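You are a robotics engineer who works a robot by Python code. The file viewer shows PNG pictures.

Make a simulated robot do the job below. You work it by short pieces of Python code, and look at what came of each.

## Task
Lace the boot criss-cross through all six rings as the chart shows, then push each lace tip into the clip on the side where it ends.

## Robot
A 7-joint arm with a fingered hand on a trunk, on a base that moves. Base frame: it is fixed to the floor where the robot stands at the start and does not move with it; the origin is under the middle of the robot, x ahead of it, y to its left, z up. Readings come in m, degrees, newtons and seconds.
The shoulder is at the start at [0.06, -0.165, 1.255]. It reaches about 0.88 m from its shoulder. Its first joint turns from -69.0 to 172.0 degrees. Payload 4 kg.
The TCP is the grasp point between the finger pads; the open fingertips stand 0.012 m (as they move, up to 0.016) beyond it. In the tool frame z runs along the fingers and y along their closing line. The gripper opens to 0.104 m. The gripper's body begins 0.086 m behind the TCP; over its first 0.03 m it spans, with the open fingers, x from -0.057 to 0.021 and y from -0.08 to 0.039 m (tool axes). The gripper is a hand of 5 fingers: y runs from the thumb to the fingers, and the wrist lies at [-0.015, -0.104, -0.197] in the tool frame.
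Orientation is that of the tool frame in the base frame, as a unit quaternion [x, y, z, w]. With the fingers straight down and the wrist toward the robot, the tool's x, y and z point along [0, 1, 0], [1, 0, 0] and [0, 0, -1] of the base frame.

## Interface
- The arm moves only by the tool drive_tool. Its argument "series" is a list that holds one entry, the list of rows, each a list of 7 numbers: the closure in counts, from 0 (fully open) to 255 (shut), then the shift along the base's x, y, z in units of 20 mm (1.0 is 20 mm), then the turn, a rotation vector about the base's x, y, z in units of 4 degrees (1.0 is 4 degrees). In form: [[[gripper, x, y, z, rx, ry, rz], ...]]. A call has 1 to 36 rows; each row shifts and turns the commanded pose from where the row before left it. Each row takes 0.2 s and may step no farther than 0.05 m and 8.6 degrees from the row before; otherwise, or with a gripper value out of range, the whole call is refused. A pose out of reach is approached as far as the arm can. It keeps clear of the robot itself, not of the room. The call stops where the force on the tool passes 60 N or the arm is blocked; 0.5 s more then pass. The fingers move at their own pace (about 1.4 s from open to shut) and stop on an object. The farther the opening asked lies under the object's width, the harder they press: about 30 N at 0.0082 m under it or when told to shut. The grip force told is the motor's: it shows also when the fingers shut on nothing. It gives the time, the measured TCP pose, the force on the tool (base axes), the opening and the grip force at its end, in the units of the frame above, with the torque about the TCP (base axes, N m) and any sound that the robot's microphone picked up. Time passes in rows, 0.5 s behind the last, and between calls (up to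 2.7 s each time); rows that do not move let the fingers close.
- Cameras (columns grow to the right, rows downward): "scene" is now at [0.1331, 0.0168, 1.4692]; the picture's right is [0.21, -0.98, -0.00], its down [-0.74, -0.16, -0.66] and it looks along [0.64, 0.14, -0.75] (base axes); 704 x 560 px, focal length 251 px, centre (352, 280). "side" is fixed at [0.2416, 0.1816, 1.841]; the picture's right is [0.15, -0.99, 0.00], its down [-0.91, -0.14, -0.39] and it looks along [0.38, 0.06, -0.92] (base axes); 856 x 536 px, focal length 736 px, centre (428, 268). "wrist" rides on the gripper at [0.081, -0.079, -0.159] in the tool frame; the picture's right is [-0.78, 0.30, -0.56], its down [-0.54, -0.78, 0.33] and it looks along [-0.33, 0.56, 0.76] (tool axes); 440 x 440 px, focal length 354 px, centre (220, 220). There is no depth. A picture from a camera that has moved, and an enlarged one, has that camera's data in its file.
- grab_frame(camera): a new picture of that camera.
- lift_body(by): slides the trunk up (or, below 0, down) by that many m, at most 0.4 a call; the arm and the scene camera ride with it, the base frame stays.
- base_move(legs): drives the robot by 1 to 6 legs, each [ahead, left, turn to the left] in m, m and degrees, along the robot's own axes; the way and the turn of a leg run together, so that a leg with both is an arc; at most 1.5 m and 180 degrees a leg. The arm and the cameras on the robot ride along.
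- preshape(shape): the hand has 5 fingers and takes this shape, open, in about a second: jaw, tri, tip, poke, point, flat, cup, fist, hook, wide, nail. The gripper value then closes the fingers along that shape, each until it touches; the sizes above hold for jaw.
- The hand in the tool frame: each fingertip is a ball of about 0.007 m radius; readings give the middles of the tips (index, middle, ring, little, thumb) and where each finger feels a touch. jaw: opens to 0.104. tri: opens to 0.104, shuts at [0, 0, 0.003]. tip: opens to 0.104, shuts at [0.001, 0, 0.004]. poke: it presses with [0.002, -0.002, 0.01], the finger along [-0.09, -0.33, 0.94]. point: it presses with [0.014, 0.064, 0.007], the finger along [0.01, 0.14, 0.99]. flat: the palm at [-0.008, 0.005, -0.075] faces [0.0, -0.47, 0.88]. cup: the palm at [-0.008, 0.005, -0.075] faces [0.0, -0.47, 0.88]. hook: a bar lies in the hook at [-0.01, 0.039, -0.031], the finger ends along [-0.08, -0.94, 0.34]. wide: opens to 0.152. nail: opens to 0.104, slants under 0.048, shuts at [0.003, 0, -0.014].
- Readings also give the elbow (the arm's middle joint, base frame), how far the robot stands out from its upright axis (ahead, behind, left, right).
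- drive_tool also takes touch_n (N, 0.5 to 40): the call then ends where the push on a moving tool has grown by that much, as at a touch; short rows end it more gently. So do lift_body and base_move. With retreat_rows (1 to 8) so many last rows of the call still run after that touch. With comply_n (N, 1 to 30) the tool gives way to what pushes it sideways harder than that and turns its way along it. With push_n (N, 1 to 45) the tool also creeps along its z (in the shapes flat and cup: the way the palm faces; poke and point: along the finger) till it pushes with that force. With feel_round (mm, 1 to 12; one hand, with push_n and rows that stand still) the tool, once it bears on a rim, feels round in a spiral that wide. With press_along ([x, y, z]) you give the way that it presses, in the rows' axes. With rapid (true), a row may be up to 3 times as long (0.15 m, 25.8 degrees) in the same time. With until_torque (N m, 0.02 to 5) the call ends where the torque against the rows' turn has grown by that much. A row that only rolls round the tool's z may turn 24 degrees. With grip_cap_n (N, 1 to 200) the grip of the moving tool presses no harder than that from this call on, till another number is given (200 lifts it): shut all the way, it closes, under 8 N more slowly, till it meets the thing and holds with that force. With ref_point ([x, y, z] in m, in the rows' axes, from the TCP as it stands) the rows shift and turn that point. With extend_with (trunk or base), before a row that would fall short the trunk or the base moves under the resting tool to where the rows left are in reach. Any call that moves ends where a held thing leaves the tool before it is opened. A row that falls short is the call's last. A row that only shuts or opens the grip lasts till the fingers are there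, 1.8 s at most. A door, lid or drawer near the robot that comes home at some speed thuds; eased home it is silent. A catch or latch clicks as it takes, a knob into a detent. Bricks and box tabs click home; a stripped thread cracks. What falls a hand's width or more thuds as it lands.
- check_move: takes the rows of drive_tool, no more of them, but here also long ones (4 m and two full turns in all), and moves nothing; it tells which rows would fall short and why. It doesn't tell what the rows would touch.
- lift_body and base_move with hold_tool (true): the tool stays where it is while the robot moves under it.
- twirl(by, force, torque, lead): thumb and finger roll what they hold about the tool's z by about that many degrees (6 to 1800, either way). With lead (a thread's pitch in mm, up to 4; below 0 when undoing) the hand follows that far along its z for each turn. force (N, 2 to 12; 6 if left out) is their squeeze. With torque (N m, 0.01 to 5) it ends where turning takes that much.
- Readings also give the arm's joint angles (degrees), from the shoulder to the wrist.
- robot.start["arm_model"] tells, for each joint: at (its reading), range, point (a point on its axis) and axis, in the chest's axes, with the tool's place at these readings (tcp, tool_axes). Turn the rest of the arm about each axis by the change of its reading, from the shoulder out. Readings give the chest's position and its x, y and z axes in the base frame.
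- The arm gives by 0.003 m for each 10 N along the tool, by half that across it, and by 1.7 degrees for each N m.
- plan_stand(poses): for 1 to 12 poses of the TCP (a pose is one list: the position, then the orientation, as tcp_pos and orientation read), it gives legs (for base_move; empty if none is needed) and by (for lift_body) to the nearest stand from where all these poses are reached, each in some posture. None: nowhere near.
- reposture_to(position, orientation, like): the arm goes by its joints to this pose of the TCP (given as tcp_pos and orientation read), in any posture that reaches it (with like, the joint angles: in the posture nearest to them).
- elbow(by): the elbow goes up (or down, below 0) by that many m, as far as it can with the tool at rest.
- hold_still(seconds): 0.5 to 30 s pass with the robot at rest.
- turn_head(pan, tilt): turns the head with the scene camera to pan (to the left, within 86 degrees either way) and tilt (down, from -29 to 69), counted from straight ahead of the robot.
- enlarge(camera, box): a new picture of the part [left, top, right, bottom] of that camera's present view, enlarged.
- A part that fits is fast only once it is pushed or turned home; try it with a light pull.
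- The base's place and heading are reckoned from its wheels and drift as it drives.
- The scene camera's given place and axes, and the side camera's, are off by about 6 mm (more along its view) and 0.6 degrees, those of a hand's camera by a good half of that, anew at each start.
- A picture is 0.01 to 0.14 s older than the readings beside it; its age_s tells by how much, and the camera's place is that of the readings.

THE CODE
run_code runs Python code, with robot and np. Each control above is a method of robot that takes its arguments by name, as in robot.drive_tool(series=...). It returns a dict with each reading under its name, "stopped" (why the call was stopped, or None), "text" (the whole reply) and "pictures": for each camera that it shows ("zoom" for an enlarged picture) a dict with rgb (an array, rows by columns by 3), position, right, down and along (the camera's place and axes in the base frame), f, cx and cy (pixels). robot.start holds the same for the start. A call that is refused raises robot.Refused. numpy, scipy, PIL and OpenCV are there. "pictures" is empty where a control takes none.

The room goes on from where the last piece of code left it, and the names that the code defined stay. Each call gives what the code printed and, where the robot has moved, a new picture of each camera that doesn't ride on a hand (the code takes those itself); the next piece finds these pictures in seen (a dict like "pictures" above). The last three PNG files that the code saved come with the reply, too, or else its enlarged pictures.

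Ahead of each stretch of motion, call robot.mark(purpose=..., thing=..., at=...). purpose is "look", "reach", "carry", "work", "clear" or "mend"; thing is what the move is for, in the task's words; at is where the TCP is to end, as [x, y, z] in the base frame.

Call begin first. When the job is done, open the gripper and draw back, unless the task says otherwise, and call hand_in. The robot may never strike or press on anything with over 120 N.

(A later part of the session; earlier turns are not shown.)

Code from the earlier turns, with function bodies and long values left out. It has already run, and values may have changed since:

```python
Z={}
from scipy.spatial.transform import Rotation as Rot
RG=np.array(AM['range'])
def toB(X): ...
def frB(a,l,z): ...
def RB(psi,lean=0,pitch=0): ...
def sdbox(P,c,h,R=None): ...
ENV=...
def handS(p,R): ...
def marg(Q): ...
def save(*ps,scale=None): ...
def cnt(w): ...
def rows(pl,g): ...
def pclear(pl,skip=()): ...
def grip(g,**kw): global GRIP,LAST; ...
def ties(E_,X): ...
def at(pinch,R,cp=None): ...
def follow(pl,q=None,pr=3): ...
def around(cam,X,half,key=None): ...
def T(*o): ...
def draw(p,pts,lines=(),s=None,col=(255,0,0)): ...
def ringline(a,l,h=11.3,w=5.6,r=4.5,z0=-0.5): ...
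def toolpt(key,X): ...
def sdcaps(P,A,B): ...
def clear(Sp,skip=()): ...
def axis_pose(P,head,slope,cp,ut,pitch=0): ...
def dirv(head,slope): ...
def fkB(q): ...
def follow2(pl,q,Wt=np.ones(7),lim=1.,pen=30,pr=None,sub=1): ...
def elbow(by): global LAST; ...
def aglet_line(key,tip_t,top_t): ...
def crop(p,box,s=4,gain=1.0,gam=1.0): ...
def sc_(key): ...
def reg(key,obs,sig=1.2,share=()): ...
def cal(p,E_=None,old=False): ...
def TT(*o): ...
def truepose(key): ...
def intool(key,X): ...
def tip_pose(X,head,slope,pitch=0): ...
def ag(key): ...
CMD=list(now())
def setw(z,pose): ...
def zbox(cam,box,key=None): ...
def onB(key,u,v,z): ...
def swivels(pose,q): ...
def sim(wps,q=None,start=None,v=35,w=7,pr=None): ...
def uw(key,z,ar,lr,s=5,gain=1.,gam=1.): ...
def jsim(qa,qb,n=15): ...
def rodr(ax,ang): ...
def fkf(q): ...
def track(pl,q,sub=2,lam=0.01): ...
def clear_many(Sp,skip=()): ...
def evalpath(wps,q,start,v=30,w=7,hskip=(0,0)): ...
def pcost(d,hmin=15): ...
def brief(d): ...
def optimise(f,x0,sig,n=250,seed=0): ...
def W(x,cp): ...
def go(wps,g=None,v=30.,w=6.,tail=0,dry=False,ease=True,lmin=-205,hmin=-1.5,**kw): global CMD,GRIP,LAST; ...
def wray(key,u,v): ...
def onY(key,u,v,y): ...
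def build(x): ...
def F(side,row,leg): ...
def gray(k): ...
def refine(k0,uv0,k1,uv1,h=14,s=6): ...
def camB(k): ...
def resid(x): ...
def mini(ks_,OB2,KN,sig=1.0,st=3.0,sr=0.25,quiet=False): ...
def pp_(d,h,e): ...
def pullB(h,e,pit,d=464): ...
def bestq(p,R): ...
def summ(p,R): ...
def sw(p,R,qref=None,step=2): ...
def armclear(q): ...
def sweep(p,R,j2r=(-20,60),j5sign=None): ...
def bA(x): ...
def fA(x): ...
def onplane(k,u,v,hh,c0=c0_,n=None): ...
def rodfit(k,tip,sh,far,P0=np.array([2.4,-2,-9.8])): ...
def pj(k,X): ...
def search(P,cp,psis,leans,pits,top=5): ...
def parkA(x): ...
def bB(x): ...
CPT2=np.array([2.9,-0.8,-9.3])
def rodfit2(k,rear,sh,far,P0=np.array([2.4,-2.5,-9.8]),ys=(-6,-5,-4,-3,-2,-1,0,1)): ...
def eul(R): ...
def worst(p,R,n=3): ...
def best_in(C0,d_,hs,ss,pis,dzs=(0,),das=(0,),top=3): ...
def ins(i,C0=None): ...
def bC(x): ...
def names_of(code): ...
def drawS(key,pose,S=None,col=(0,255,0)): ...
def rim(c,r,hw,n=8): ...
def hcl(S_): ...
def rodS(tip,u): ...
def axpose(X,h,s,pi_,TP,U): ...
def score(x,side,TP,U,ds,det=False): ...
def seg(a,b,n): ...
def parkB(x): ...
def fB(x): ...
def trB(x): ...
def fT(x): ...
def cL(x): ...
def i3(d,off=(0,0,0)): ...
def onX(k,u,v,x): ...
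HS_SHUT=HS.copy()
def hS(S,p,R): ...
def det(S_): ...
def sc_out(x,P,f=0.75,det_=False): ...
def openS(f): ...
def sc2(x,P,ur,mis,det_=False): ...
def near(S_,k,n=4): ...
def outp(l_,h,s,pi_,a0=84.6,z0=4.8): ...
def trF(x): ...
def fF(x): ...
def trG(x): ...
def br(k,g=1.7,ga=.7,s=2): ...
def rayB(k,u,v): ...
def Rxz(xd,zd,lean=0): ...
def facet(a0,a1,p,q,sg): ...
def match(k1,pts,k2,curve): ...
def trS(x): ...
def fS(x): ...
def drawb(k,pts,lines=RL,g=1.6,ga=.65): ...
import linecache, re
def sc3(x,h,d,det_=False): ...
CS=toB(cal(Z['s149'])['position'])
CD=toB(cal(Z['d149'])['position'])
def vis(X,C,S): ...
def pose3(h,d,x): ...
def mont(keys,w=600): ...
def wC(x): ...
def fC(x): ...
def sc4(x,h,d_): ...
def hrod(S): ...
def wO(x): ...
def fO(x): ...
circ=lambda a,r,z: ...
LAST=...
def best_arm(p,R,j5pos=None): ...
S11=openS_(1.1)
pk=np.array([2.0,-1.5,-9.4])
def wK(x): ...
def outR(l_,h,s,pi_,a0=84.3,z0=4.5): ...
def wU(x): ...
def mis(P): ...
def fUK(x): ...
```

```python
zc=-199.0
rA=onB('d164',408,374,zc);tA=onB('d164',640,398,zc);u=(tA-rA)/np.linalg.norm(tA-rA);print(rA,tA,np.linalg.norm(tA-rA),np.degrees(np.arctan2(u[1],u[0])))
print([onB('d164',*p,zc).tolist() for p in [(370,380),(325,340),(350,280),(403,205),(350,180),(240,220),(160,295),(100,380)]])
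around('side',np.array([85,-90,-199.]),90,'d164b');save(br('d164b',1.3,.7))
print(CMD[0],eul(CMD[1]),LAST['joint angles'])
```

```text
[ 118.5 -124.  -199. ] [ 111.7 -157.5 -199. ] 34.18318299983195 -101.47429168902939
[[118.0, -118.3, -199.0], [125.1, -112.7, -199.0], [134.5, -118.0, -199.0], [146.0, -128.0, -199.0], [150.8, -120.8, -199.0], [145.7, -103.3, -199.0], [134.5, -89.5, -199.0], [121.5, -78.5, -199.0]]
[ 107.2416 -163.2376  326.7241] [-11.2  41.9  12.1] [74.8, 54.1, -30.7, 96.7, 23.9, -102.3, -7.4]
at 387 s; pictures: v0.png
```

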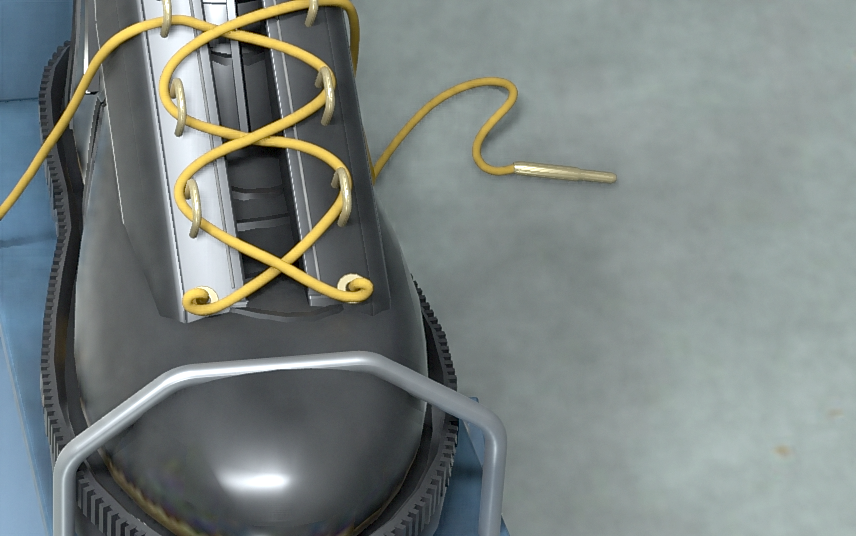

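```python
HR=np.array([124.2,-13.2,47.5]);HL=np.array([124.5,13.8,47.5])
def vpose(X,hz,TP,U,tilt=(0,0)):
    "tip at X, rod straight down, tool z on heading hz"
    d=Rot.from_rotvec([tilt[0],tilt[1],0],degrees=True).apply([0,0,-1.]);h=np.array([np.cos(np.radians(hz)),np.sin(np.radians(hz)),0]);h=h-d*(h@d);h/=np.linalg.norm(h)
    zt=np.array([0,0,1.]);zt=zt-U*(U@zt);zt/=np.linalg.norm(zt)
    R=np.array([d,h,np.cross(d,h)]).T@np.array([U,zt,np.cross(U,zt)]);return np.array(X,float)-R@TP,R
TPm=np.array([-26.6,-4.2,-15.3]);Um=np.array([-0.981,-0.05,-0.187]);Um/=np.linalg.norm(Um)
TPp=np.array([32.3,-4,-4.6]);Up=TPp-np.array([2.7,-3.2,-11]);Up/=np.linalg.norm(Up)
HS=HS_SHUT
for nm,TP,U,hzs in (('-x',TPm,Um,range(20,130,10)),('+x',TPp,Up,range(-90,80,15))):
    for hz in hzs:
        out=[clear(handS(*vpose(HR-[0,0,D],hz,TP,U))) for D in (0,12,19)]
        p,R=vpose(HR-[0,0,12],hz,TP,U);b=best_arm(p,R)
        S=handS(*vpose(HR+[0,0,2],hz,TP,U))[:69];S=S[S[:,3]>2]
        print(nm,hz,out,eul(R),None if b is None else (round(b[1]),round(b[2]),np.round(b[3]).tolist()),'vis',vis(HR+[0,0,1],CS,S),vis(HR+[0,0,1],CD,S))
```

```text
-x 20 [(-35.1, 'toe'), (-47.1, 'toe'), (-54.1, 'toe')] [-265.2  -78.8  165. ] (20, -43, [4.0, -3.0, 22.0, 104.0, 39.0, -9.0, 52.0]) vis -3.7 -1.3
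-x 30 [(-35.0, 'toe'), (-46.9, 'toe'), (-53.2, 'toe')] [-255.2  -78.8  165. ] (21, -43, [79.0, 65.0, -126.0, 102.0, -52.0, -72.0, -124.0]) vis -7.7 -3.3
-x 40 [(-35.1, 'toe'), (-47.1, 'toe'), (-54.1, 'toe')] [-245.2  -78.8  165. ] (24, -43, [77.0, 68.0, -123.0, 99.0, -65.0, -62.0, -114.0]) vis -2.1 -4.9
-x 50 [(-17.8, 'toe'), (-22.6, 'toe'), (-23.6, 'toe')] [-235.2  -78.8  165. ] (9, -19, [74.0, -13.0, 118.0, 93.0, 23.0, -106.0, -24.0]) vis 3.2 -4.0
-x 60 [(5.4, 'clip'), (2.2, 'toe'), (-0.0, 'toe')] [-225.2  -78.8  165. ] (31, 12, [73.0, 69.0, -116.0, 86.0, -98.0, -52.0, -83.0]) vis 7.4 -1.4
-x 70 [(2.7, 'shaft2'), (1.5, 'shaft'), (-0.2, 'shaft')] [-215.2  -78.8  165. ] (46, 41, [34.0, 66.0, -60.0, 78.0, 39.0, 43.0, 126.0]) vis 10.8 0.9
-x 80 [(-3.6, 'shaft2'), (-3.6, 'shaft2'), (-5.8, 'shaft2')] [-205.2  -78.8  165. ] (41, 48, [63.0, 65.0, -100.0, 68.0, 46.0, 59.0, 131.0]) vis 13.5 3.2
-x 90 [(-8.4, 'shaft2'), (-8.4, 'shaft2'), (-8.4, 'shaft2')] [-195.2  -78.8  165. ] (32, 35, [69.0, 58.0, -110.0, 56.0, 42.0, 72.0, 140.0]) vis 15.3 5.5
-x 100 [(-11.7, 'shaft2'), (-11.7, 'shaft2'), (-11.7, 'shaft2')] [-185.2  -78.8  165. ] (21, 20, [65.0, 51.0, -100.0, 40.0, 29.0, 84.0, 151.0]) vis 16.7 7.4
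-x 110 [(-15.4, 'shaft2'), (-15.4, 'shaft2'), (-15.4, 'shaft2')] [-175.2  -78.8  165. ] None vis 17.6 8.6
-x 120 [(-17.6, 'shaft2'), (-19.9, 'dome'), (-19.9, 'dome')] [-165.2  -78.8  165. ] None vis 18.3 9.8
+x -90 [(-8.4, 'dome'), (-17.0, 'dome'), (-17.0, 'dome')] [-7.3 77.7  7.1] (30, 34, [24.0, 7.0, -13.0, 99.0, -57.0, -76.0, -27.0]) vis -7.9 -5.9
+x -75 [(-7.9, 'dome'), (-9.0, 'dome'), (-9.0, 'dome')] [ 7.7 77.7  7.1] (35, 34, [25.0, 32.0, -30.0, 109.0, -34.0, -80.0, -16.0]) vis -9.3 -3.4
+x -60 [(1.5, 'dome'), (0.7, 'shaft'), (-3.9, 'shaft')] [22.7 77.7  7.1] (29, 60, [73.0, 60.0, -97.0, 115.0, -12.0, -78.0, 23.0]) vis -23.7 1.6
+x -45 [(2.2, 'toe'), (-9.8, 'toe'), (-16.8, 'toe')] [37.7 77.7  7.1] (27, 36, [80.0, 69.0, -106.0, 117.0, -19.0, -58.0, 28.0]) vis -15.6 0.4
+x -30 [(2.2, 'toe'), (-9.8, 'toe'), (-16.8, 'toe')] [52.7 77.7  7.1] (29, 30, [24.0, 71.0, -41.0, 115.0, -16.0, -29.0, 6.0]) vis -15.3 -10.7
+x -15 [(2.2, 'toe'), (-9.8, 'toe'), (-16.8, 'toe')] [67.7 77.7  7.1] (35, 35, [8.0, 68.0, -20.0, 109.0, 50.0, -7.0, -66.0]) vis -6.0 -9.6
+x 0 [(22.1, 'toe'), (10.8, 'clip'), (3.8, 'clip')] [82.7 77.7  7.1] (45, 56, [7.0, 59.0, -7.0, 99.0, -58.0, 30.0, 36.0]) vis -3.8 -5.9
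+x 15 [(22.3, 'shaft'), (11.0, 'clip'), (4.1, 'clip')] [-262.3   77.7    7.1] (57, 67, [15.0, 56.0, -8.0, 87.0, -50.0, 53.0, 25.0]) vis -6.9 -6.1
+x 30 [(21.0, 'shaft'), (11.5, 'clip'), (4.5, 'clip')] [-247.3   77.7    7.1] (50, 37, [53.0, 68.0, -64.0, 72.0, -14.0, 65.0, -1.0]) vis -2.4 -6.5
+x 45 [(13.8, 'wall'), (10.8, 'shaft'), (4.5, 'clip')] [-232.3   77.7    7.1] (28, 16, [79.0, 59.0, -103.0, 53.0, 1.0, 87.0, -12.0]) vis 3.7 -4.9
+x 60 [(6.3, 'wall'), (6.1, 'shaft2'), (3.7, 'shaft')] [-217.3   77.7    7.1] (0, 9, [78.0, 42.0, -108.0, 23.0, 2.0, 115.0, -16.0]) vis 8.1 -4.2
+x 75 [(0.4, 'dome'), (0.0, 'dome'), (-1.5, 'shaft2')] [-202.3   77.7    7.1] None vis 13.2 0.9
at 387 s; pictures: none, as the robot has not moved
```

```python
around('side',np.array([60,0,-20.]),150,'d165');around('scene',np.array([70,0,-20.]),70,'s165')
e1=np.array([0.875,0,-0.485]);e3=np.array([0.485,0,0.875]);e2=np.array([0,1.,0])
def ell(c,r1,r2,ea=e1): return [np.array(c)+r1*np.cos(t)*ea+r2*np.sin(t)*e2 for t in np.linspace(0,2*np.pi,40)]
c_rim=np.array([187,0,31.5]);LINES=[ell(c_rim,43.5,36),ell(c_rim-35*e3,44,36),ell(c_rim+18*e3,33,25)]
save(drawb('d165',[],LINES,1.4,.7),drawb('s165',[],LINES,1.4,.7),drawb('w158',[],LINES,1.4,.7))
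```

```text
at 387 s; pictures: v0.png, v1.png, v2.png
```

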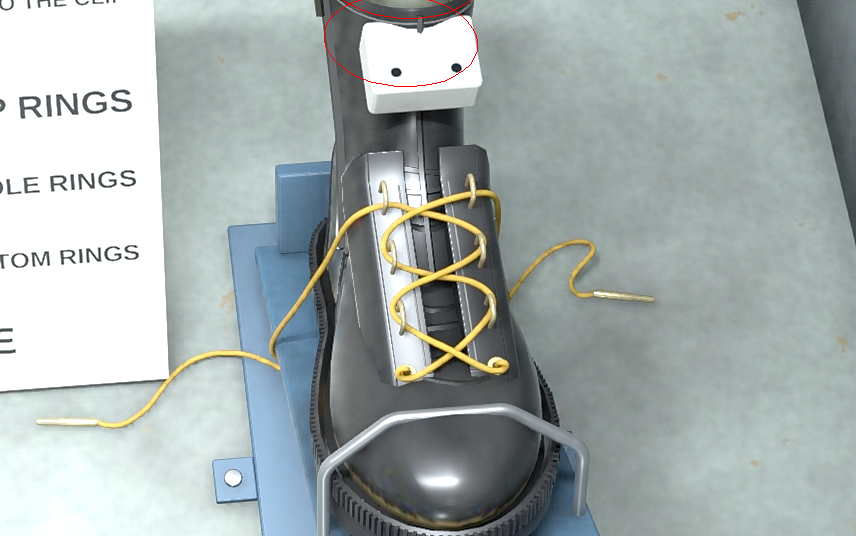

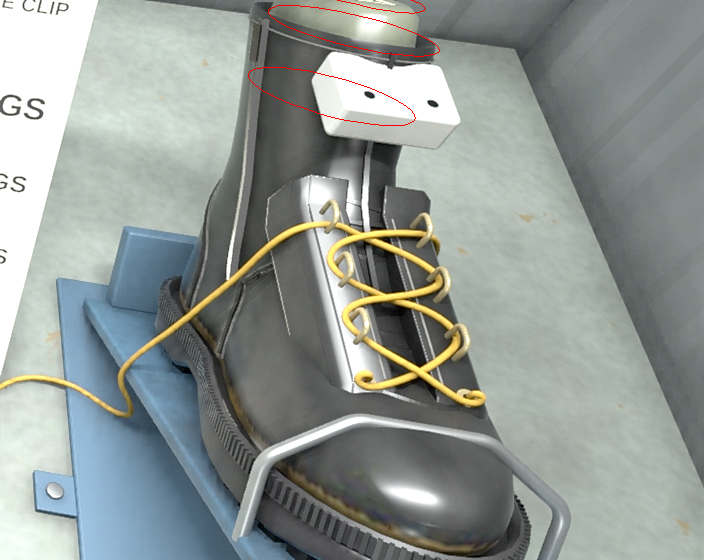

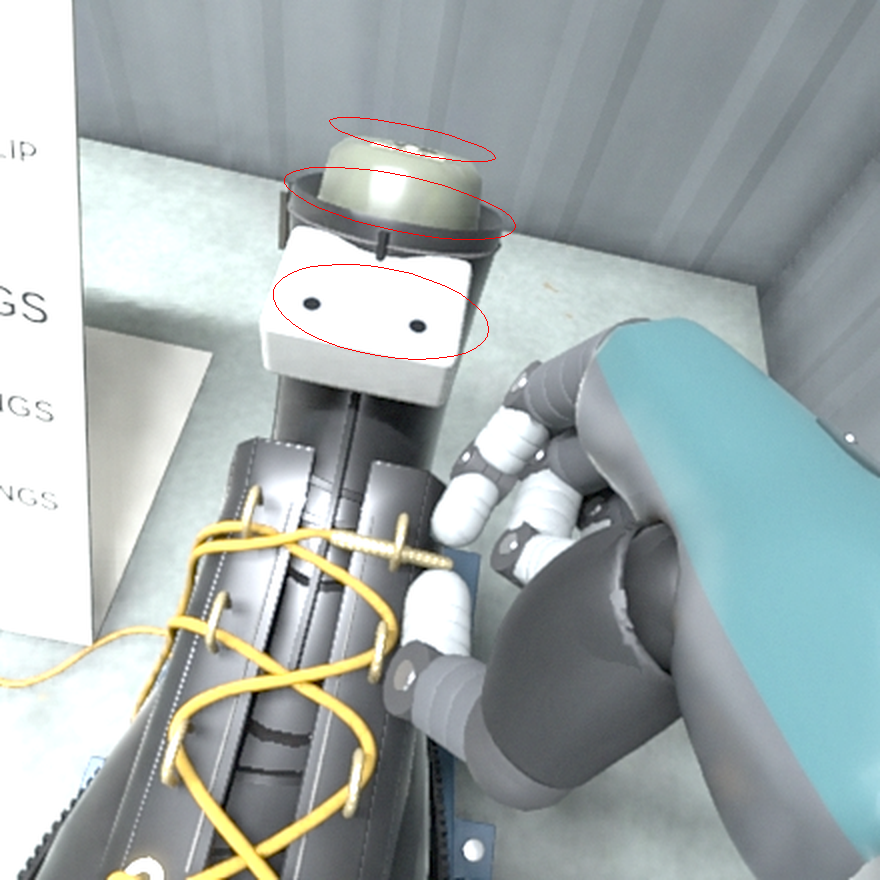

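```python
BAR=[TT(('d165',*a),('s165',*b))[0] for a,b in [((322,470),(262,460)),((385,421),(358,420)),((507,408),(493,438)),((584,448),(565,518))]];print(BAR)
_sdbox=sdbox
def sdbox(P,c,h,R=None):
    if not isinstance(R,tuple): return _sdbox(P,c,h,R)
    d=(P-np.array(c,float))@R[1];k0=np.hypot(d[:,0]/h[0],d[:,1]/h[1]);k1=np.hypot(d[:,0]/h[0]**2,d[:,1]/h[1]**2)+1e-9
    q=np.c_[k0*(k0-1)/k1,np.abs(d[:,2])-h[2]]
    return np.linalg.norm(np.maximum(q,0),axis=1)+np.minimum(q.max(1),0)
ET=np.c_[e1,e2,e3]
for k in ('shaft2','dome','instep2'): ENV.pop(k,None)
ENV['shaft']=(c_rim-70*e3,np.array([44,36,70.]),('ell',ET));ENV['dome']=(c_rim+8*e3,np.array([33,26,9.]),('ell',ET))
ENV['instep']=(np.array([125,0,-55.]),np.array([30,33,45.]),None);ENV['instep2']=(np.array([128,0,-15.]),np.array([12,16,25.]),None)
NEAR=('clip','flapL','flapR','rampL','rampR','sideR','rsideR','sideL','rsideL','shaft','dome','instep','instep2')
ct=np.array([-22,0,-36.])
LINES=[ell(ct+z*e3,62,51) for z in (-20,20)]+[BAR]
save(drawb('d165',[],LINES,1.4,.7),drawb('s165',[],LINES,1.4,.7))
```

```text
[array([-37.1,  61. , -15.4]), array([-27.5,  34.4,  12.9]), array([-24.1, -19.3,   9.8]), array([-36.7, -57.4, -18.4])]
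at 387 s; pictures: v0.png, v1.png
```

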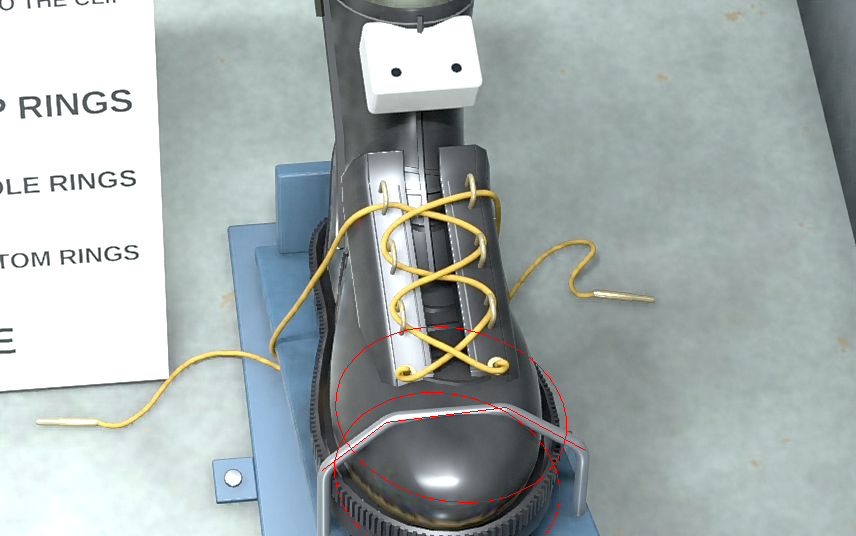

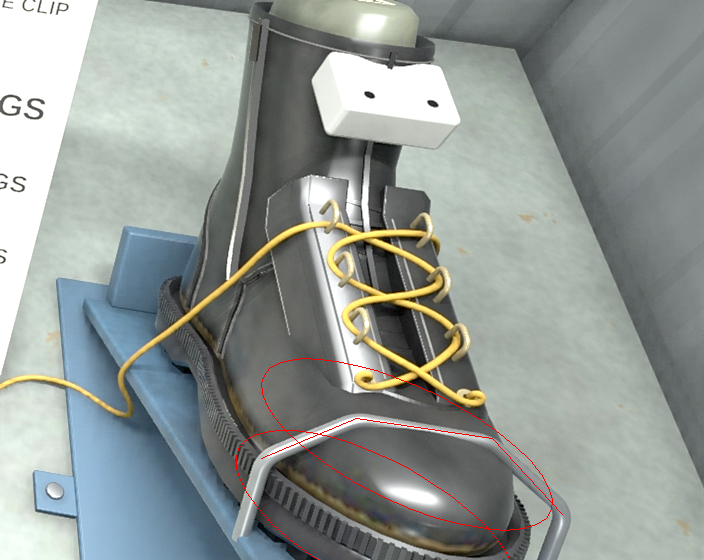

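```python
def segbox(a,b,r):
    a=np.array(a,float);b=np.array(b,float);x=(b-a)/np.linalg.norm(b-a);y=np.cross(x,[1,0,0.01]);y/=np.linalg.norm(y);return ((a+b)/2,np.array([np.linalg.norm(b-a)/2+r,r,r]),np.c_[x,y,np.cross(x,y)])
ENV['toe']=(np.array([-28,0,-31.]),np.array([62,51,20.]),('ell',ET));ENV['bar']=segbox((-24,28,6),(-24,-28,6),4)
for s,nm in ((1,'L'),(-1,'R')):
    ENV['bar'+nm]=segbox((-24,28*s,6),(-37,60*s,-17),4);ENV['leg'+nm]=segbox((-37,60*s,-17),(-52,60*s,-46),4)
def tab(H,cases):
  for nm,TP,U,hzs in cases:
    for hz in hzs:
        out=[clear(handS(*vpose(H-[0,0,D],hz,TP,U))) for D in (0,12,19)]
        p,R=vpose(H-[0,0,12],hz,TP,U);b=best_arm(p,R)
        S=handS(*vpose(H+[0,0,2],hz,TP,U))[:69];S=S[S[:,3]>2]
        print(nm,hz,out,worst(*vpose(H-[0,0,15],hz,TP,U),2),None if b is None else (round(b[1]),round(b[2]),np.round(b[3]).astype(int).tolist()),'vis',vis(H+[0,0,1],CS,S),vis(H+[0,0,1],CD,S))
print('R');tab(HR,[('-x',TPm,Um,range(50,95,5))])
print('L');tab(HL,[('+x',TPp,Up,range(-100,60,10))])
```

```text
R
-x 50 [(-6.4, 'legR'), (-13.8, 'barR'), (-17.2, 'barR')] [(65, (-15.4, 'barR')), (64, (-11.3, 'barR'))] (28, -10, [75, 69, -119, 93, -81, -55, -100]) vis 3.2 -4.0
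-x 55 [(-0.2, 'legR'), (-6.2, 'barR'), (-9.1, 'barR')] [(65, (-7.6, 'barR')), (64, (-1.3, 'legR'))] (29, -3, [74, 69, -118, 90, -89, -53, -92]) vis 5.3 -2.8
-x 60 [(5.4, 'clip'), (4.3, 'clip'), (2.4, 'clip')] [(65, (3.8, 'legR')), (38, (4.2, 'clip'))] (31, 8, [73, 69, -116, 86, -98, -52, -83]) vis 7.4 -1.4
-x 65 [(6.1, 'clip'), (5.0, 'clip'), (2.4, 'clip')] [(38, (4.9, 'clip')), (136, (5.4, 'clip'))] (32, 20, [73, 68, -115, 82, -107, -53, -75]) vis 9.3 -0.3
-x 70 [(6.6, 'clip'), (5.6, 'clip'), (2.4, 'clip')] [(38, (5.5, 'clip')), (135, (5.9, 'clip'))] (33, 33, [72, 67, -114, 78, -115, -55, -66]) vis 10.8 0.9
-x 75 [(7.0, 'clip'), (6.0, 'clip'), (2.4, 'clip')] [(38, (5.9, 'clip')), (43, (5.9, 'shaft'))] (47, 42, [63, 67, -100, 73, 52, 55, 124]) vis 12.2 2.0
-x 80 [(6.2, 'clip'), (3.8, 'shaft'), (2.1, 'shaft')] [(43, (3.0, 'shaft')), (50, (4.2, 'shaft'))] (41, 48, [63, 65, -100, 68, 46, 59, 131]) vis 13.5 3.2
-x 85 [(3.9, 'clip'), (0.9, 'shaft'), (-0.8, 'shaft')] [(43, (0.1, 'shaft')), (50, (1.3, 'shaft'))] (36, 44, [70, 61, -111, 62, 46, 66, 134]) vis 14.4 4.3
-x 90 [(1.1, 'shaft'), (-2.1, 'shaft'), (-3.8, 'shaft')] [(43, (-2.9, 'shaft')), (50, (-1.6, 'shaft'))] (32, 35, [69, 58, -110, 56, 42, 72, 140]) vis 15.3 5.5
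L
+x -100 [(18.2, 'dome'), (7.1, 'shaft'), (0.8, 'shaft')] [(79, (4.4, 'shaft')), (78, (4.7, 'shaft'))] (26, 44, [30, 3, -17, 90, -65, -87, -20]) vis -0.8 -2.1
+x -90 [(19.7, 'shaft'), (8.5, 'shaft'), (2.4, 'shaft')] [(78, (5.9, 'shaft')), (79, (6.0, 'shaft'))] (32, 32, [26, 9, -20, 99, -56, -83, -23]) vis -5.5 -5.3
+x -80 [(21.0, 'shaft'), (10.6, 'shaft'), (3.8, 'clip')] [(79, (7.8, 'clip')), (80, (8.1, 'clip'))] (35, 38, [22, 12, -18, 106, -49, -75, -28]) vis -7.8 -5.9
+x -70 [(22.8, 'shaft'), (10.9, 'clip'), (4.0, 'clip')] [(79, (7.9, 'clip')), (80, (8.2, 'clip'))] (33, 43, [28, 35, -37, 111, -30, -80, -13]) vis -11.3 -2.8
+x -60 [(23.3, 'clip'), (11.5, 'clip'), (4.5, 'clip')] [(0, (8.5, 'clip')), (19, (8.7, 'clip'))] (29, 73, [75, 56, -100, 115, -11, -82, 24]) vis -21.8 0.5
+x -50 [(23.5, 'clip'), (11.5, 'clip'), (4.5, 'clip')] [(0, (8.5, 'clip')), (19, (8.7, 'clip'))] (26, 52, [72, 63, -97, 118, -15, -69, 22]) vis -19.9 3.1
+x -40 [(11.0, 'toe'), (2.1, 'toe'), (-2.2, 'toe')] [(66, (0.1, 'toe')), (67, (5.1, 'toe'))] (26, 37, [67, 69, -91, 118, -20, -54, 22]) vis -18.2 -1.1
+x -30 [(-7.6, 'toe'), (-14.5, 'toe'), (-17.4, 'toe')] [(67, (-15.7, 'toe')), (66, (-13.1, 'toe'))] (27, 29, [44, 72, -65, 117, -21, -36, 15]) vis -17.5 -8.5
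+x -20 [(-13.9, 'toe'), (-23.2, 'toe'), (-26.5, 'toe')] [(67, (-24.6, 'toe')), (66, (-13.2, 'toe'))] (30, 38, [15, 67, -29, 114, 0, -17, -16]) vis -6.0 -11.6
+x -10 [(-4.9, 'toe'), (-12.6, 'toe'), (-15.0, 'toe')] [(67, (-13.7, 'toe')), (66, (-10.7, 'toe'))] (35, 36, [12, 67, -24, 109, 78, -7, -94]) vis -8.7 -7.7
+x 0 [(12.0, 'toe'), (2.0, 'toe'), (-3.3, 'toe')] [(66, (-0.3, 'toe')), (67, (5.8, 'legR'))] (41, 66, [7, 45, 3, 103, 98, -40, -130]) vis -1.8 -7.9
+x 10 [(23.5, 'clip'), (11.5, 'clip'), (4.5, 'clip')] [(0, (8.5, 'clip')), (19, (8.7, 'clip'))] (49, 57, [13, 59, -13, 95, -50, 39, 28]) vis -5.0 -5.0
+x 20 [(23.5, 'clip'), (11.5, 'clip'), (4.5, 'clip')] [(0, (8.5, 'clip')), (19, (8.7, 'clip'))] (58, 58, [21, 59, -18, 86, -43, 53, 20]) vis -4.8 -7.5
+x 30 [(23.5, 'clip'), (11.5, 'clip'), (4.5, 'clip')] [(0, (8.5, 'clip')), (19, (8.7, 'clip'))] (50, 54, [34, 61, -34, 77, -33, 65, 11]) vis -4.3 -7.8
+x 40 [(23.5, 'clip'), (11.5, 'clip'), (4.5, 'clip')] [(0, (8.5, 'clip')), (19, (8.7, 'clip'))] (41, 49, [75, 64, -94, 65, -3, 74, -9]) vis 0.8 -4.0
+x 50 [(21.7, 'shaft'), (11.5, 'shaft'), (4.5, 'clip')] [(0, (8.5, 'clip')), (19, (8.7, 'clip'))] (25, 39, [76, 56, -95, 52, -5, 90, -10]) vis 3.8 -5.6
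at 387 s; pictures: none, as the robot has not moved
```

```python
ENV['vamp']=(np.array([20,0,-58.]),np.array([45,44,22.]),ET);ENV['sole']=(np.array([45,0,-90.]),np.array([130,52,9.]),ET)
uA=(tA-rA)/np.linalg.norm(tA-rA);PA=rA+uA*4.6;PA[2]=-198.8;print(PA)
for psi in (-10,-5,0,4,8):
    print(psi,[clear(hS(S11,*at(PA,RB(psi,ln,2),CPT2)),('table',)) for ln in (-3,-6,-9,-12)])
print(best_arm(*at(PA,RB(2,-7,2),CPT2)))
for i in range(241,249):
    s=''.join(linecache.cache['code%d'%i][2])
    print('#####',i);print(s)
```

```text
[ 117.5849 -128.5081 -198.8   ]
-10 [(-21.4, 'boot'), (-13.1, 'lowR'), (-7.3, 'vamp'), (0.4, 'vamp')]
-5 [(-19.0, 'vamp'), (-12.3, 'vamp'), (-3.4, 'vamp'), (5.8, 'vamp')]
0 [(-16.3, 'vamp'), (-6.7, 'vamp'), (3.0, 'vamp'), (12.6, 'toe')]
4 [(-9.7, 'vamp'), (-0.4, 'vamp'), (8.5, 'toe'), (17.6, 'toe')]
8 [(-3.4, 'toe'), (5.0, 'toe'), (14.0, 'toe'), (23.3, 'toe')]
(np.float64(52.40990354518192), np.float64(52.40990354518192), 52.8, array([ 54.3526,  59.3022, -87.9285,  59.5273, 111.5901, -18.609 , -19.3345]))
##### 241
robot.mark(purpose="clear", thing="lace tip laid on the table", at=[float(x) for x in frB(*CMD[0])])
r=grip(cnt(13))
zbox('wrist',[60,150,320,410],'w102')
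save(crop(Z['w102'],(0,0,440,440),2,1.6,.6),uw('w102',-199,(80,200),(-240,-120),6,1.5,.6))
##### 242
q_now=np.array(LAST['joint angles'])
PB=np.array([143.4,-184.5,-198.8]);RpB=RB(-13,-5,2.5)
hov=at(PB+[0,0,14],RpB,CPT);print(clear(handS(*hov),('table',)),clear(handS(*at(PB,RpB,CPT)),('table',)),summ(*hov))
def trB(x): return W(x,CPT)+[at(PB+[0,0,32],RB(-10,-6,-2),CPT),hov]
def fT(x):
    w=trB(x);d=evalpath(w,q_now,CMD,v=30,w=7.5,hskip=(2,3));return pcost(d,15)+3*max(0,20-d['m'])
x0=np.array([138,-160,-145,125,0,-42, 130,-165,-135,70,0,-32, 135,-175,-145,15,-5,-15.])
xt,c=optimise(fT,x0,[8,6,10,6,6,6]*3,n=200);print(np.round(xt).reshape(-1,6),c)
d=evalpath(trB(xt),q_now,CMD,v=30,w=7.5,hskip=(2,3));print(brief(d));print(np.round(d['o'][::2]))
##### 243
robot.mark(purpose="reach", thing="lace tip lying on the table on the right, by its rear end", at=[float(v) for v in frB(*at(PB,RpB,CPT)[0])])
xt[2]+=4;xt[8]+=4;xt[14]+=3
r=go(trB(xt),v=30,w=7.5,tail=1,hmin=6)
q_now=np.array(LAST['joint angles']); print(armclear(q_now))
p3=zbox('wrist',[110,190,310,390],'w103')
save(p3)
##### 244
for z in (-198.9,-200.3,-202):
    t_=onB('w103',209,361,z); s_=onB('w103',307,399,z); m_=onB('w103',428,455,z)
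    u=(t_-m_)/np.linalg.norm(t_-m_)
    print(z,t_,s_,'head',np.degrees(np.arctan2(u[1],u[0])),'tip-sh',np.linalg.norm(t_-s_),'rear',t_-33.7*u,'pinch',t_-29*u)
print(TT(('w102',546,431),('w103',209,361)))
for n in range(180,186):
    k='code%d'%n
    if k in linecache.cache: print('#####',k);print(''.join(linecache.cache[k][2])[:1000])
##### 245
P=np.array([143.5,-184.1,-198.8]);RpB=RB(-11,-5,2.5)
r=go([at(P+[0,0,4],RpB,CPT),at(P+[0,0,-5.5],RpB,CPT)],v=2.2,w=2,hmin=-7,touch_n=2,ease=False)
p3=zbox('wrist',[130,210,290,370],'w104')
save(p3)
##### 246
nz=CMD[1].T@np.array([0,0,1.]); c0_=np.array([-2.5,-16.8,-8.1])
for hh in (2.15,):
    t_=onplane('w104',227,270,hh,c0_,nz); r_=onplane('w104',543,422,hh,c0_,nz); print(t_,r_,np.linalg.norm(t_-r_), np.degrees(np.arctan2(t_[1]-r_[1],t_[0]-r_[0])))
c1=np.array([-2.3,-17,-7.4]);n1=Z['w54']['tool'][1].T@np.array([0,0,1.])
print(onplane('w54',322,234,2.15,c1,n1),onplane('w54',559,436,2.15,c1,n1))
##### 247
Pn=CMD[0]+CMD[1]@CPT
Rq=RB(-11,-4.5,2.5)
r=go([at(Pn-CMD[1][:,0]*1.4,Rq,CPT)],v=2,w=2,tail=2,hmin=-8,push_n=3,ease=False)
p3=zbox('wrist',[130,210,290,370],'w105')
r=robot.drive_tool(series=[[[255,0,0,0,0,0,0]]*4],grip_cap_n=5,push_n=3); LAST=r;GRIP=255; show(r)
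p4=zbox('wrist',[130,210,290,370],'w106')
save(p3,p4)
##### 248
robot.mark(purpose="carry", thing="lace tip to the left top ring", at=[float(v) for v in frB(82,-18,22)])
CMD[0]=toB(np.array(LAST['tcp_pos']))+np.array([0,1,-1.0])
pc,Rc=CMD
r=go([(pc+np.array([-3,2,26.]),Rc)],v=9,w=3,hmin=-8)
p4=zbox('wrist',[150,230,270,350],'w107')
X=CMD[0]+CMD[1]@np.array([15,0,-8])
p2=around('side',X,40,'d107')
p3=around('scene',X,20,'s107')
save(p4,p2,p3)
at 387 s; pictures: none, as the robot has not moved
```

```python
RpA=RB(5,-8,2);PA=rA+uA*5.2;PA[2]=-198.8
hovA=at(PA+[0,0,16],RpA,CPT2)
for P in (at(PA,RpA,CPT2),vpose(HR-[0,0,8],72,TPm,Um)):
    o=sweep(*P);print()
    o=[x for x in o if -30<x[0][0]<110]
    for q,e_,c in o[::max(1,len(o)//16)]: print(np.round(q),np.round(e_),c,round(marg(q[None])[0]))
print(RG)
q_now=np.array(LAST['joint angles']);HS=S11
w=[at((112,-160,170),RB(0,22,6),CPT2),at((116,-148,-20),RB(4,-2,2),CPT2),at(PA+[0,-8,65],RB(5,-8,2),CPT2),hovA]
d=evalpath(w,q_now,CMD,v=32,w=7);print(brief(d));print(np.round(d['o'][::2]))
```

```text
[  80.   52. -141.   57. -154.  -16.  -86.] [-196. -129.  219.] (45.4, 'wall') 6
[ 49.  58. -78.  57. 114. -24. -29.] [-261. -148.  146.] (45.5, 'wall') 50
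[ 29.  51. -35.  57.  84. -38. -24.] [-287. -124.   83.] (45.5, 'wall') 55
[ 23.  38.  -4.  57.  62. -52. -30.] [-286.  -75.   30.] (23.8, 'plate') 55
[ 26.  24.  22.  57.  41. -64. -41.] [-261.  -14.    2.] (-11.5, 'plate') 47
[ 34.  13.  46.  57.  20. -71. -54.] [-216.   42.    5.] (-41.2, 'plate') 36
[ 45.   5.  71.  57.  -1. -73. -69.] [-165.   79.   39.] (-34.5, 'toe') 28
[ 59.   4.  96.  57. -23. -70. -84.] [-120.   86.   95.] (-24.8, 'toe') 27
[ 72.   8. 122.  57. -44. -62. -98.] [-95.  63. 158.] (9.6, 'bar') 25
[  82.   18.  146.   57.  -65.  -50. -108.] [-95.  14. 211.] (33.1, 'legR') 1
[  65.   58. -107.   57.  -35.   17.  135.] [-236. -147.  181.] (45.5, 'wall') 37
[ 40.  56. -59.  57. -80.  30. 155.] [-274. -142.  121.] (45.5, 'wall') 17
[  26.   46.  -21.   57. -105.   44.  154.] [-290. -107.   60.] (42.9, 'plate') 18
[  23.   32.    7.   57. -126.   57.  146.] [-279.  -51.   15.] (10.0, 'plate') 26
[  28.   19.   31.   57. -147.   67.  134.] [-244.   10.   -1.] (-25.6, 'plate') 17
[ 59.   4.  96.  57. 157.  70.  96.] [-120.   86.   95.] (-24.9, 'toe') 7
[ 72.   8. 122.  57. 136.  62.  82.] [-95.  63. 158.] (9.6, 'bar') 25
[ 82.  18. 146.  57. 115.  50.  72.] [-95.  14. 211.] (33.0, 'legR') 1

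[  91.   60. -145.   77. -101.  -66.  -67.] [-231. -158.  259.] (40.0, 'barR') 2
[  73.   67. -114.   77. -117.  -56.  -63.] [-271. -175.  219.] (40.0, 'barR') 33
[  44.   68.  -73.   77. -137.  -47.  -54.] [-305. -176.  170.] (39.2, 'wall') 27
[  23.   62.  -40.   77. -161.  -41.  -40.] [-330. -161.  118.] (39.9, 'barR') 3
[ 11.  41.  -1.  77. 145. -44.  -6.] [-342.  -93.   25.] (31.1, 'plate') 19
[ 13.  31.  12.  77. 124. -52.   5.] [-329.  -45.   -8.] (12.0, 'plate') 40
[ 16.  20.  25.  77. 107. -62.  11.] [-304.    5.  -27.] (-7.6, 'plate') 43
[ 22.  11.  38.  77.  92. -74.  13.] [-269.   53.  -29.] (-24.7, 'plate') 34
[ 30.   4.  51.  77.  79. -85.  12.] [-229.   94.  -16.] (-30.5, 'plate') 27
[ 39.  -2.  66.  77.  65. -96.   8.] [-187.  125.   12.] (-28.9, 'toe') 19
[  50.   -5.   81.   77.   50. -106.    2.] [-147.  141.   53.] (-36.3, 'toe') 9
[  60.   -6.   96.   77.   33. -113.   -7.] [-114.  142.  101.] (-17.5, 'toe') 2
[  87.   63. -136.   77.   74.   63.  114.] [-245. -165.  247.] (39.9, 'barR') 11
[  64.   68. -101.   77.   57.   52.  119.] [-283. -177.  203.] (38.2, 'wall') 46
[ 36.  66. -61.  77.  36.  44. 130.] [-314. -173.  153.] (39.9, 'barR') 42
[ 19.  59. -31.  77.  10.  40. 146.] [-335. -153.  101.] (39.9, 'barR') 26
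[ 12.  49. -12.  77. -18.  40. 164.] [-344. -121.   53.] (39.9, 'barR') 8
[  16.   20.   25.   77.  -73.   62. -169.] [-304.    5.  -27.] (-7.6, 'plate') 3
[  22.   11.   38.   77.  -88.   74. -167.] [-269.   53.  -29.] (-24.8, 'plate') 5
[  30.    4.   51.   77. -101.   85. -168.] [-229.   94.  -16.] (-30.5, 'plate') 4
[  39.   -2.   66.   77. -115.   96. -172.] [-187.  125.   12.] (-29.0, 'toe') 0
[[ -66.  170.]
 [ -23.  147.]
 [-147.  147.]
 [   2.  144.]
 [-164.  164.]
 [-115.  115.]
 [-172.  172.]]
{'hand': 11.0, 'arm': 40.0, 'el': -164.0, 'm': 14.0, 'err': 0.0, 'step': 5.0, 'L': 626.0, 'q': [23.0, 43.0, -12.0, 60.0, 67.0, -50.0, -25.0], 'elb': [-293.0, -97.0, 47.0], 'n': 18}
[[  72.   55.  -29.   97.   26. -101.   -6. -214. -143.  225.   14.    0.]
 [  62.   58.  -25.   98.   32.  -95.   -2. -237. -153.  201.   20.    0.]
 [  52.   60.  -19.   97.   39.  -88.    2. -263. -161.  178.   27.    0.]
 [  41.   61.  -15.   95.   46.  -80.    3. -286. -164.  158.   35.    0.]
 [  34.   60.  -12.   91.   52.  -73.    1. -300. -161.  138.   42.    0.]
 [  28.   57.  -10.   84.   58.  -67.   -4. -306. -152.  116.   48.    0.]
 [  25.   53.  -10.   77.   63.  -61.  -10. -306. -139.   92.   54.    0.]
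 [  23.   49.  -10.   69.   66.  -56.  -17. -303. -121.   70.   59.    0.]
 [  23.   44.  -11.   62.   67.  -51.  -24. -296. -102.   52.   60.    0.]]
at 387 s; pictures: none, as the robot has not moved
```

```python
CMD[0]=toB(np.array(LAST['tcp_pos']))+np.array([0.5,0,-1.5])
w=[at((112,-162,170),RB(0,22,6),CPT2),at((116,-152,-20),RB(4,-2,2),CPT2),at(PA+[0,-10,65],RB(5,-8,2),CPT2),hovA]
robot.mark(purpose="mend", thing="lace tip that slipped onto the table on the right, by its rear end", at=[float(v) for v in frB(*at(PA,RpA,CPT2)[0])])
r=go(w,g=cnt(13),v=32,w=7,tail=1,hmin=6)
q_now=np.array(LAST['joint angles']); print(armclear(q_now))
zbox('wrist',[130,190,330,390],'w166');zbox('wrist',[0,0,440,440],'w166b');around('side',(90,-90,-150),90,'d166')
save(br('w166',1.3,.75),Z['w166b'],Z['d166'])
```

```text
rows 19 hand ((11.0, 'toe'), 17, 18) elbow l min -165 joint margin 15 err 0.3 arm (48.2, 'plate') end [  23.   43.  -12.   60.   67.  -50.  -25. -293.  -97.   47.]
t 391.6 stop None tcpB [ 118.8 -128.3 -189.6] F [0.1, -0.8, -0.7] w 0.013 gf 0.0 q [22.9, 43.3, -12.2, 61.5, 66.3, -49.8, -22.9] elbow [-299.  -98.   50.] tips [0.0025, 0.0141, -0.0134] [0.0035, -0.0149, -0.0153] chestz 1.2552
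    joints allow a turn about the tool's z of: [130.0, -40.0]
read-cmd [0.11 2.31 2.73] [-0.16  0.43 -0.39]
(40.7, 'plate')
at 392 s; pictures: scene, side, v0.png, v1.png, v2.png
```

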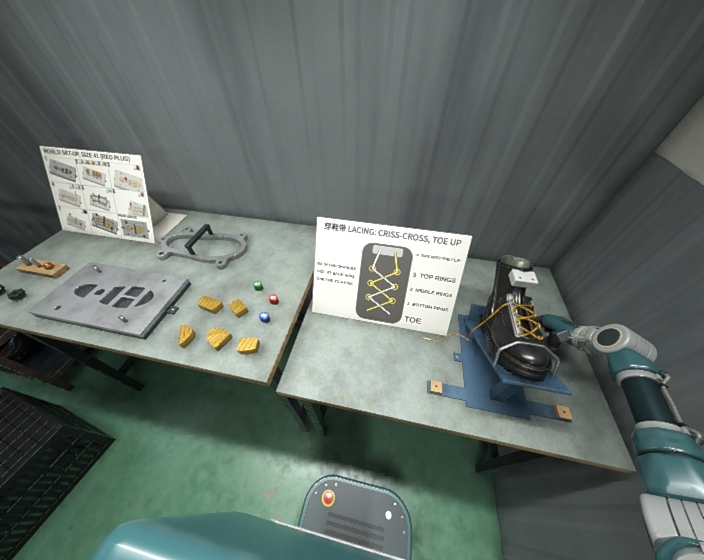

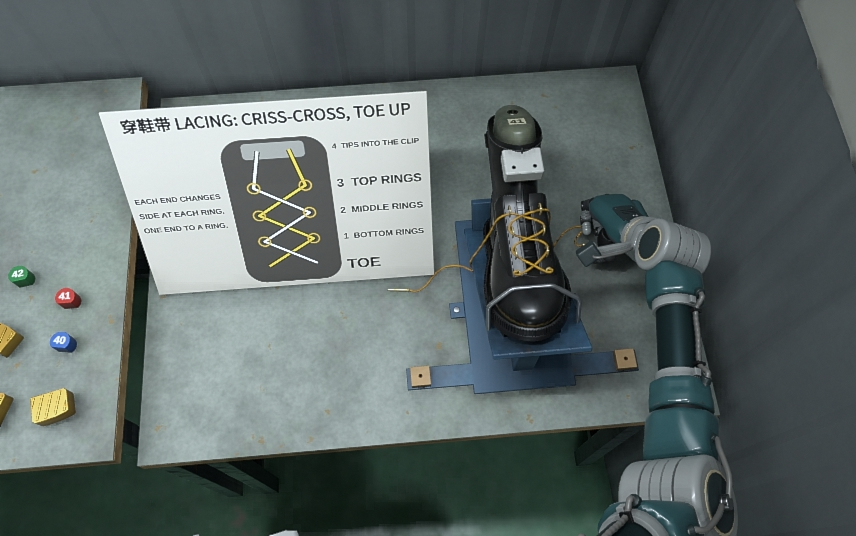

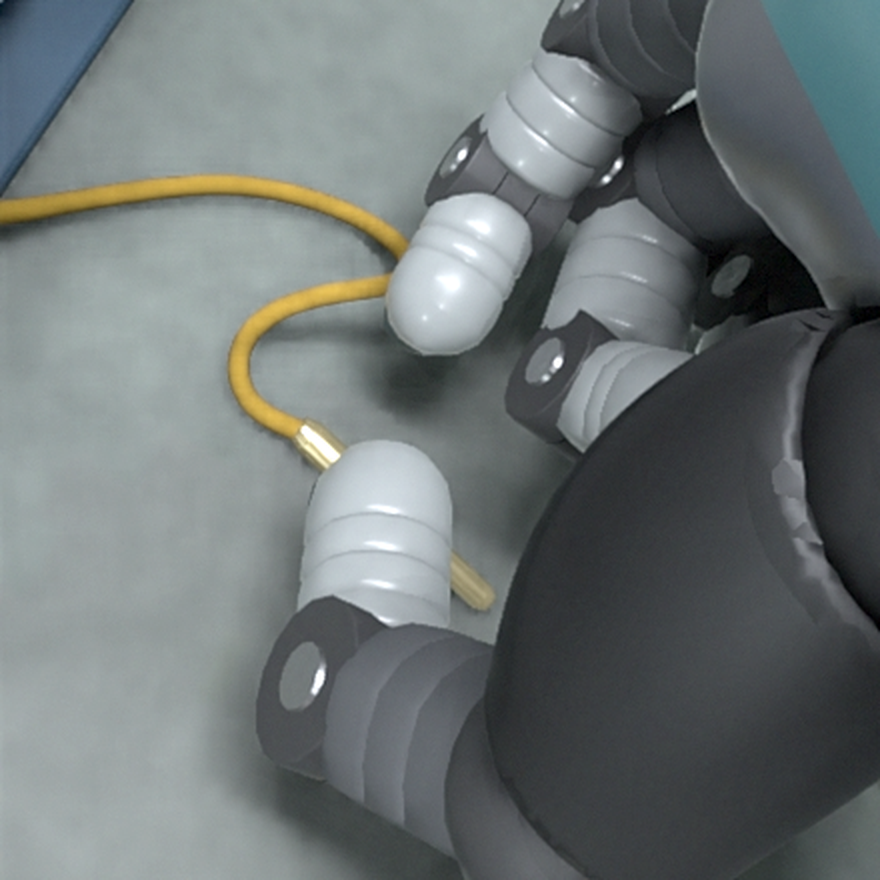

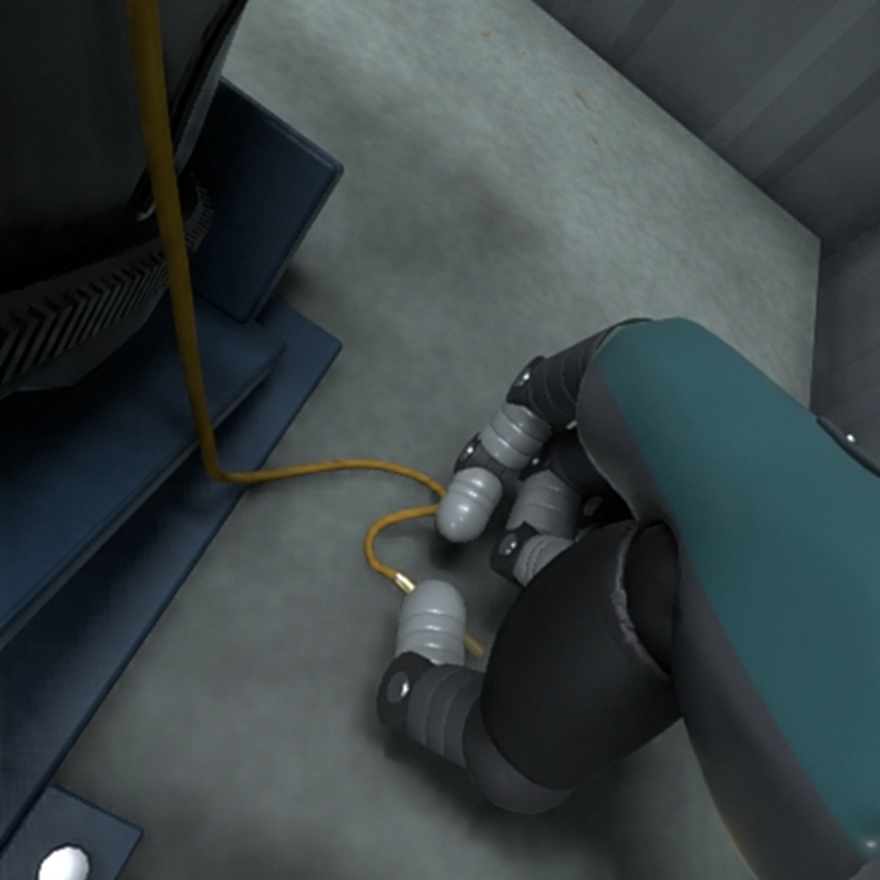

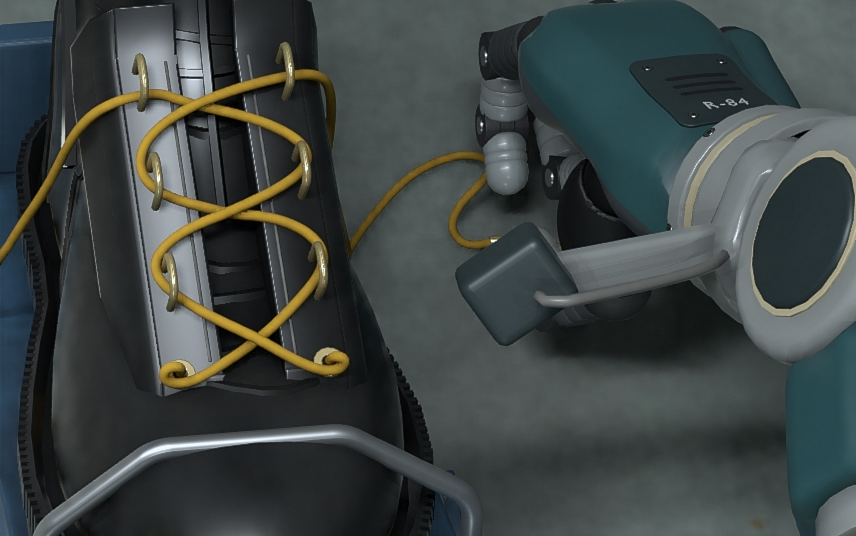

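```python
for zc in (-199,-200.3,-202):
    r_=onB('w166',300,433,zc); t_=onB('w166',488,606,zc); u=(t_-r_)/np.linalg.norm(t_-r_)
    print(zc,r_,t_,np.linalg.norm(t_-r_),np.degrees(np.arctan2(u[1],u[0])))
pc,Rc=CMD
print('cam',pc+Rc@np.array([81,-79,-159.]),[onB('d166',456,272,z) for z in (-40,-20,0)],[onB('d166',503,345,z) for z in (-20,0)],'boot',[onB('d166',*p,z) for p,z in (((366,320),-60),((400,390),-60),((392,360),-85))])
```

```text
-199 [ 117.4 -124.5 -199. ] [ 110.8 -157.1 -199. ] 33.26138902691828 -101.44506377892102
-200.3 [ 118.1 -124.8 -200.3] [ 111.4 -157.7 -200.3] 33.57528853189499 -101.51073461747315
-202 [ 118.9 -125.2 -202. ] [ 112.2 -158.5 -202. ] 33.9673372521309 -101.37609385282717
cam [ 29.154  -80.1008 -26.5135] [array([ 40.2, -68.8, -40. ]), array([ 31.6, -63.5, -20. ]), array([ 23. , -58.3,   0. ])] [array([  8.8, -72.7, -20. ]), array([  0.7, -67.2,   0. ])] boot [array([ 36.1, -45.8, -60. ]), array([ 13.7, -52.1, -60. ]), array([ 33.1, -57.3, -85. ])]
at 392 s; pictures: none, as the robot has not moved
```

```python
P=np.array([117.3,-129.7,-198.8]);RpA=RB(1.5,-5.5,2.3)
r=go([at(P+[0,0,4],RpA,CPT2),at(P+[0,0,-6],RpA,CPT2)],v=2.4,w=2,hmin=-12,touch_n=2,ease=False)
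zbox('wrist',[150,190,330,370],'w167');around('side',(60,-80,-100),60,'d167')
save(br('w167',1.3,.75),Z['d167'])
```

```text
rows 10 hand ((-6.6, 'table'), 9, 10) elbow l min -97 joint margin 58 err 0.0 arm (27.1, 'plate') end [  22.   42.  -13.   60.   62.  -45.  -20. -297.  -91.   40.]
t 394.1 stop stopped in row 10: the force on the tool changed by as much as was asked; the commanded pose now lies on the row's line, as far along as the tool got tcpB [ 117.8 -130.9 -209.1] F [-0.2, -0.1, 0.0] w 0.013 gf 0.0 q [21.9, 42.0, -13.1, 61.4, 60.6, -45.8, -17.9] elbow [-299.  -88.   43.] tips [0.0025, 0.0141, -0.0134] [0.0027, -0.0139, -0.0153] chestz 1.2551
    touch: [-, -, -, -, [-0.0024, -0.0139, -0.0066]]
    joints allow a turn about the tool's z of: [120.0, -40.0]
    stopped in row 10: the force on the tool changed by as much as was asked; the commanded pose now lies on the row's line, as far along as the tool got
read-cmd [-0.77  0.79  5.15] [ 0.05  0.48 -0.17]
CMD reset to reading
at 394 s; pictures: scene, side, v0.png, v1.png
```

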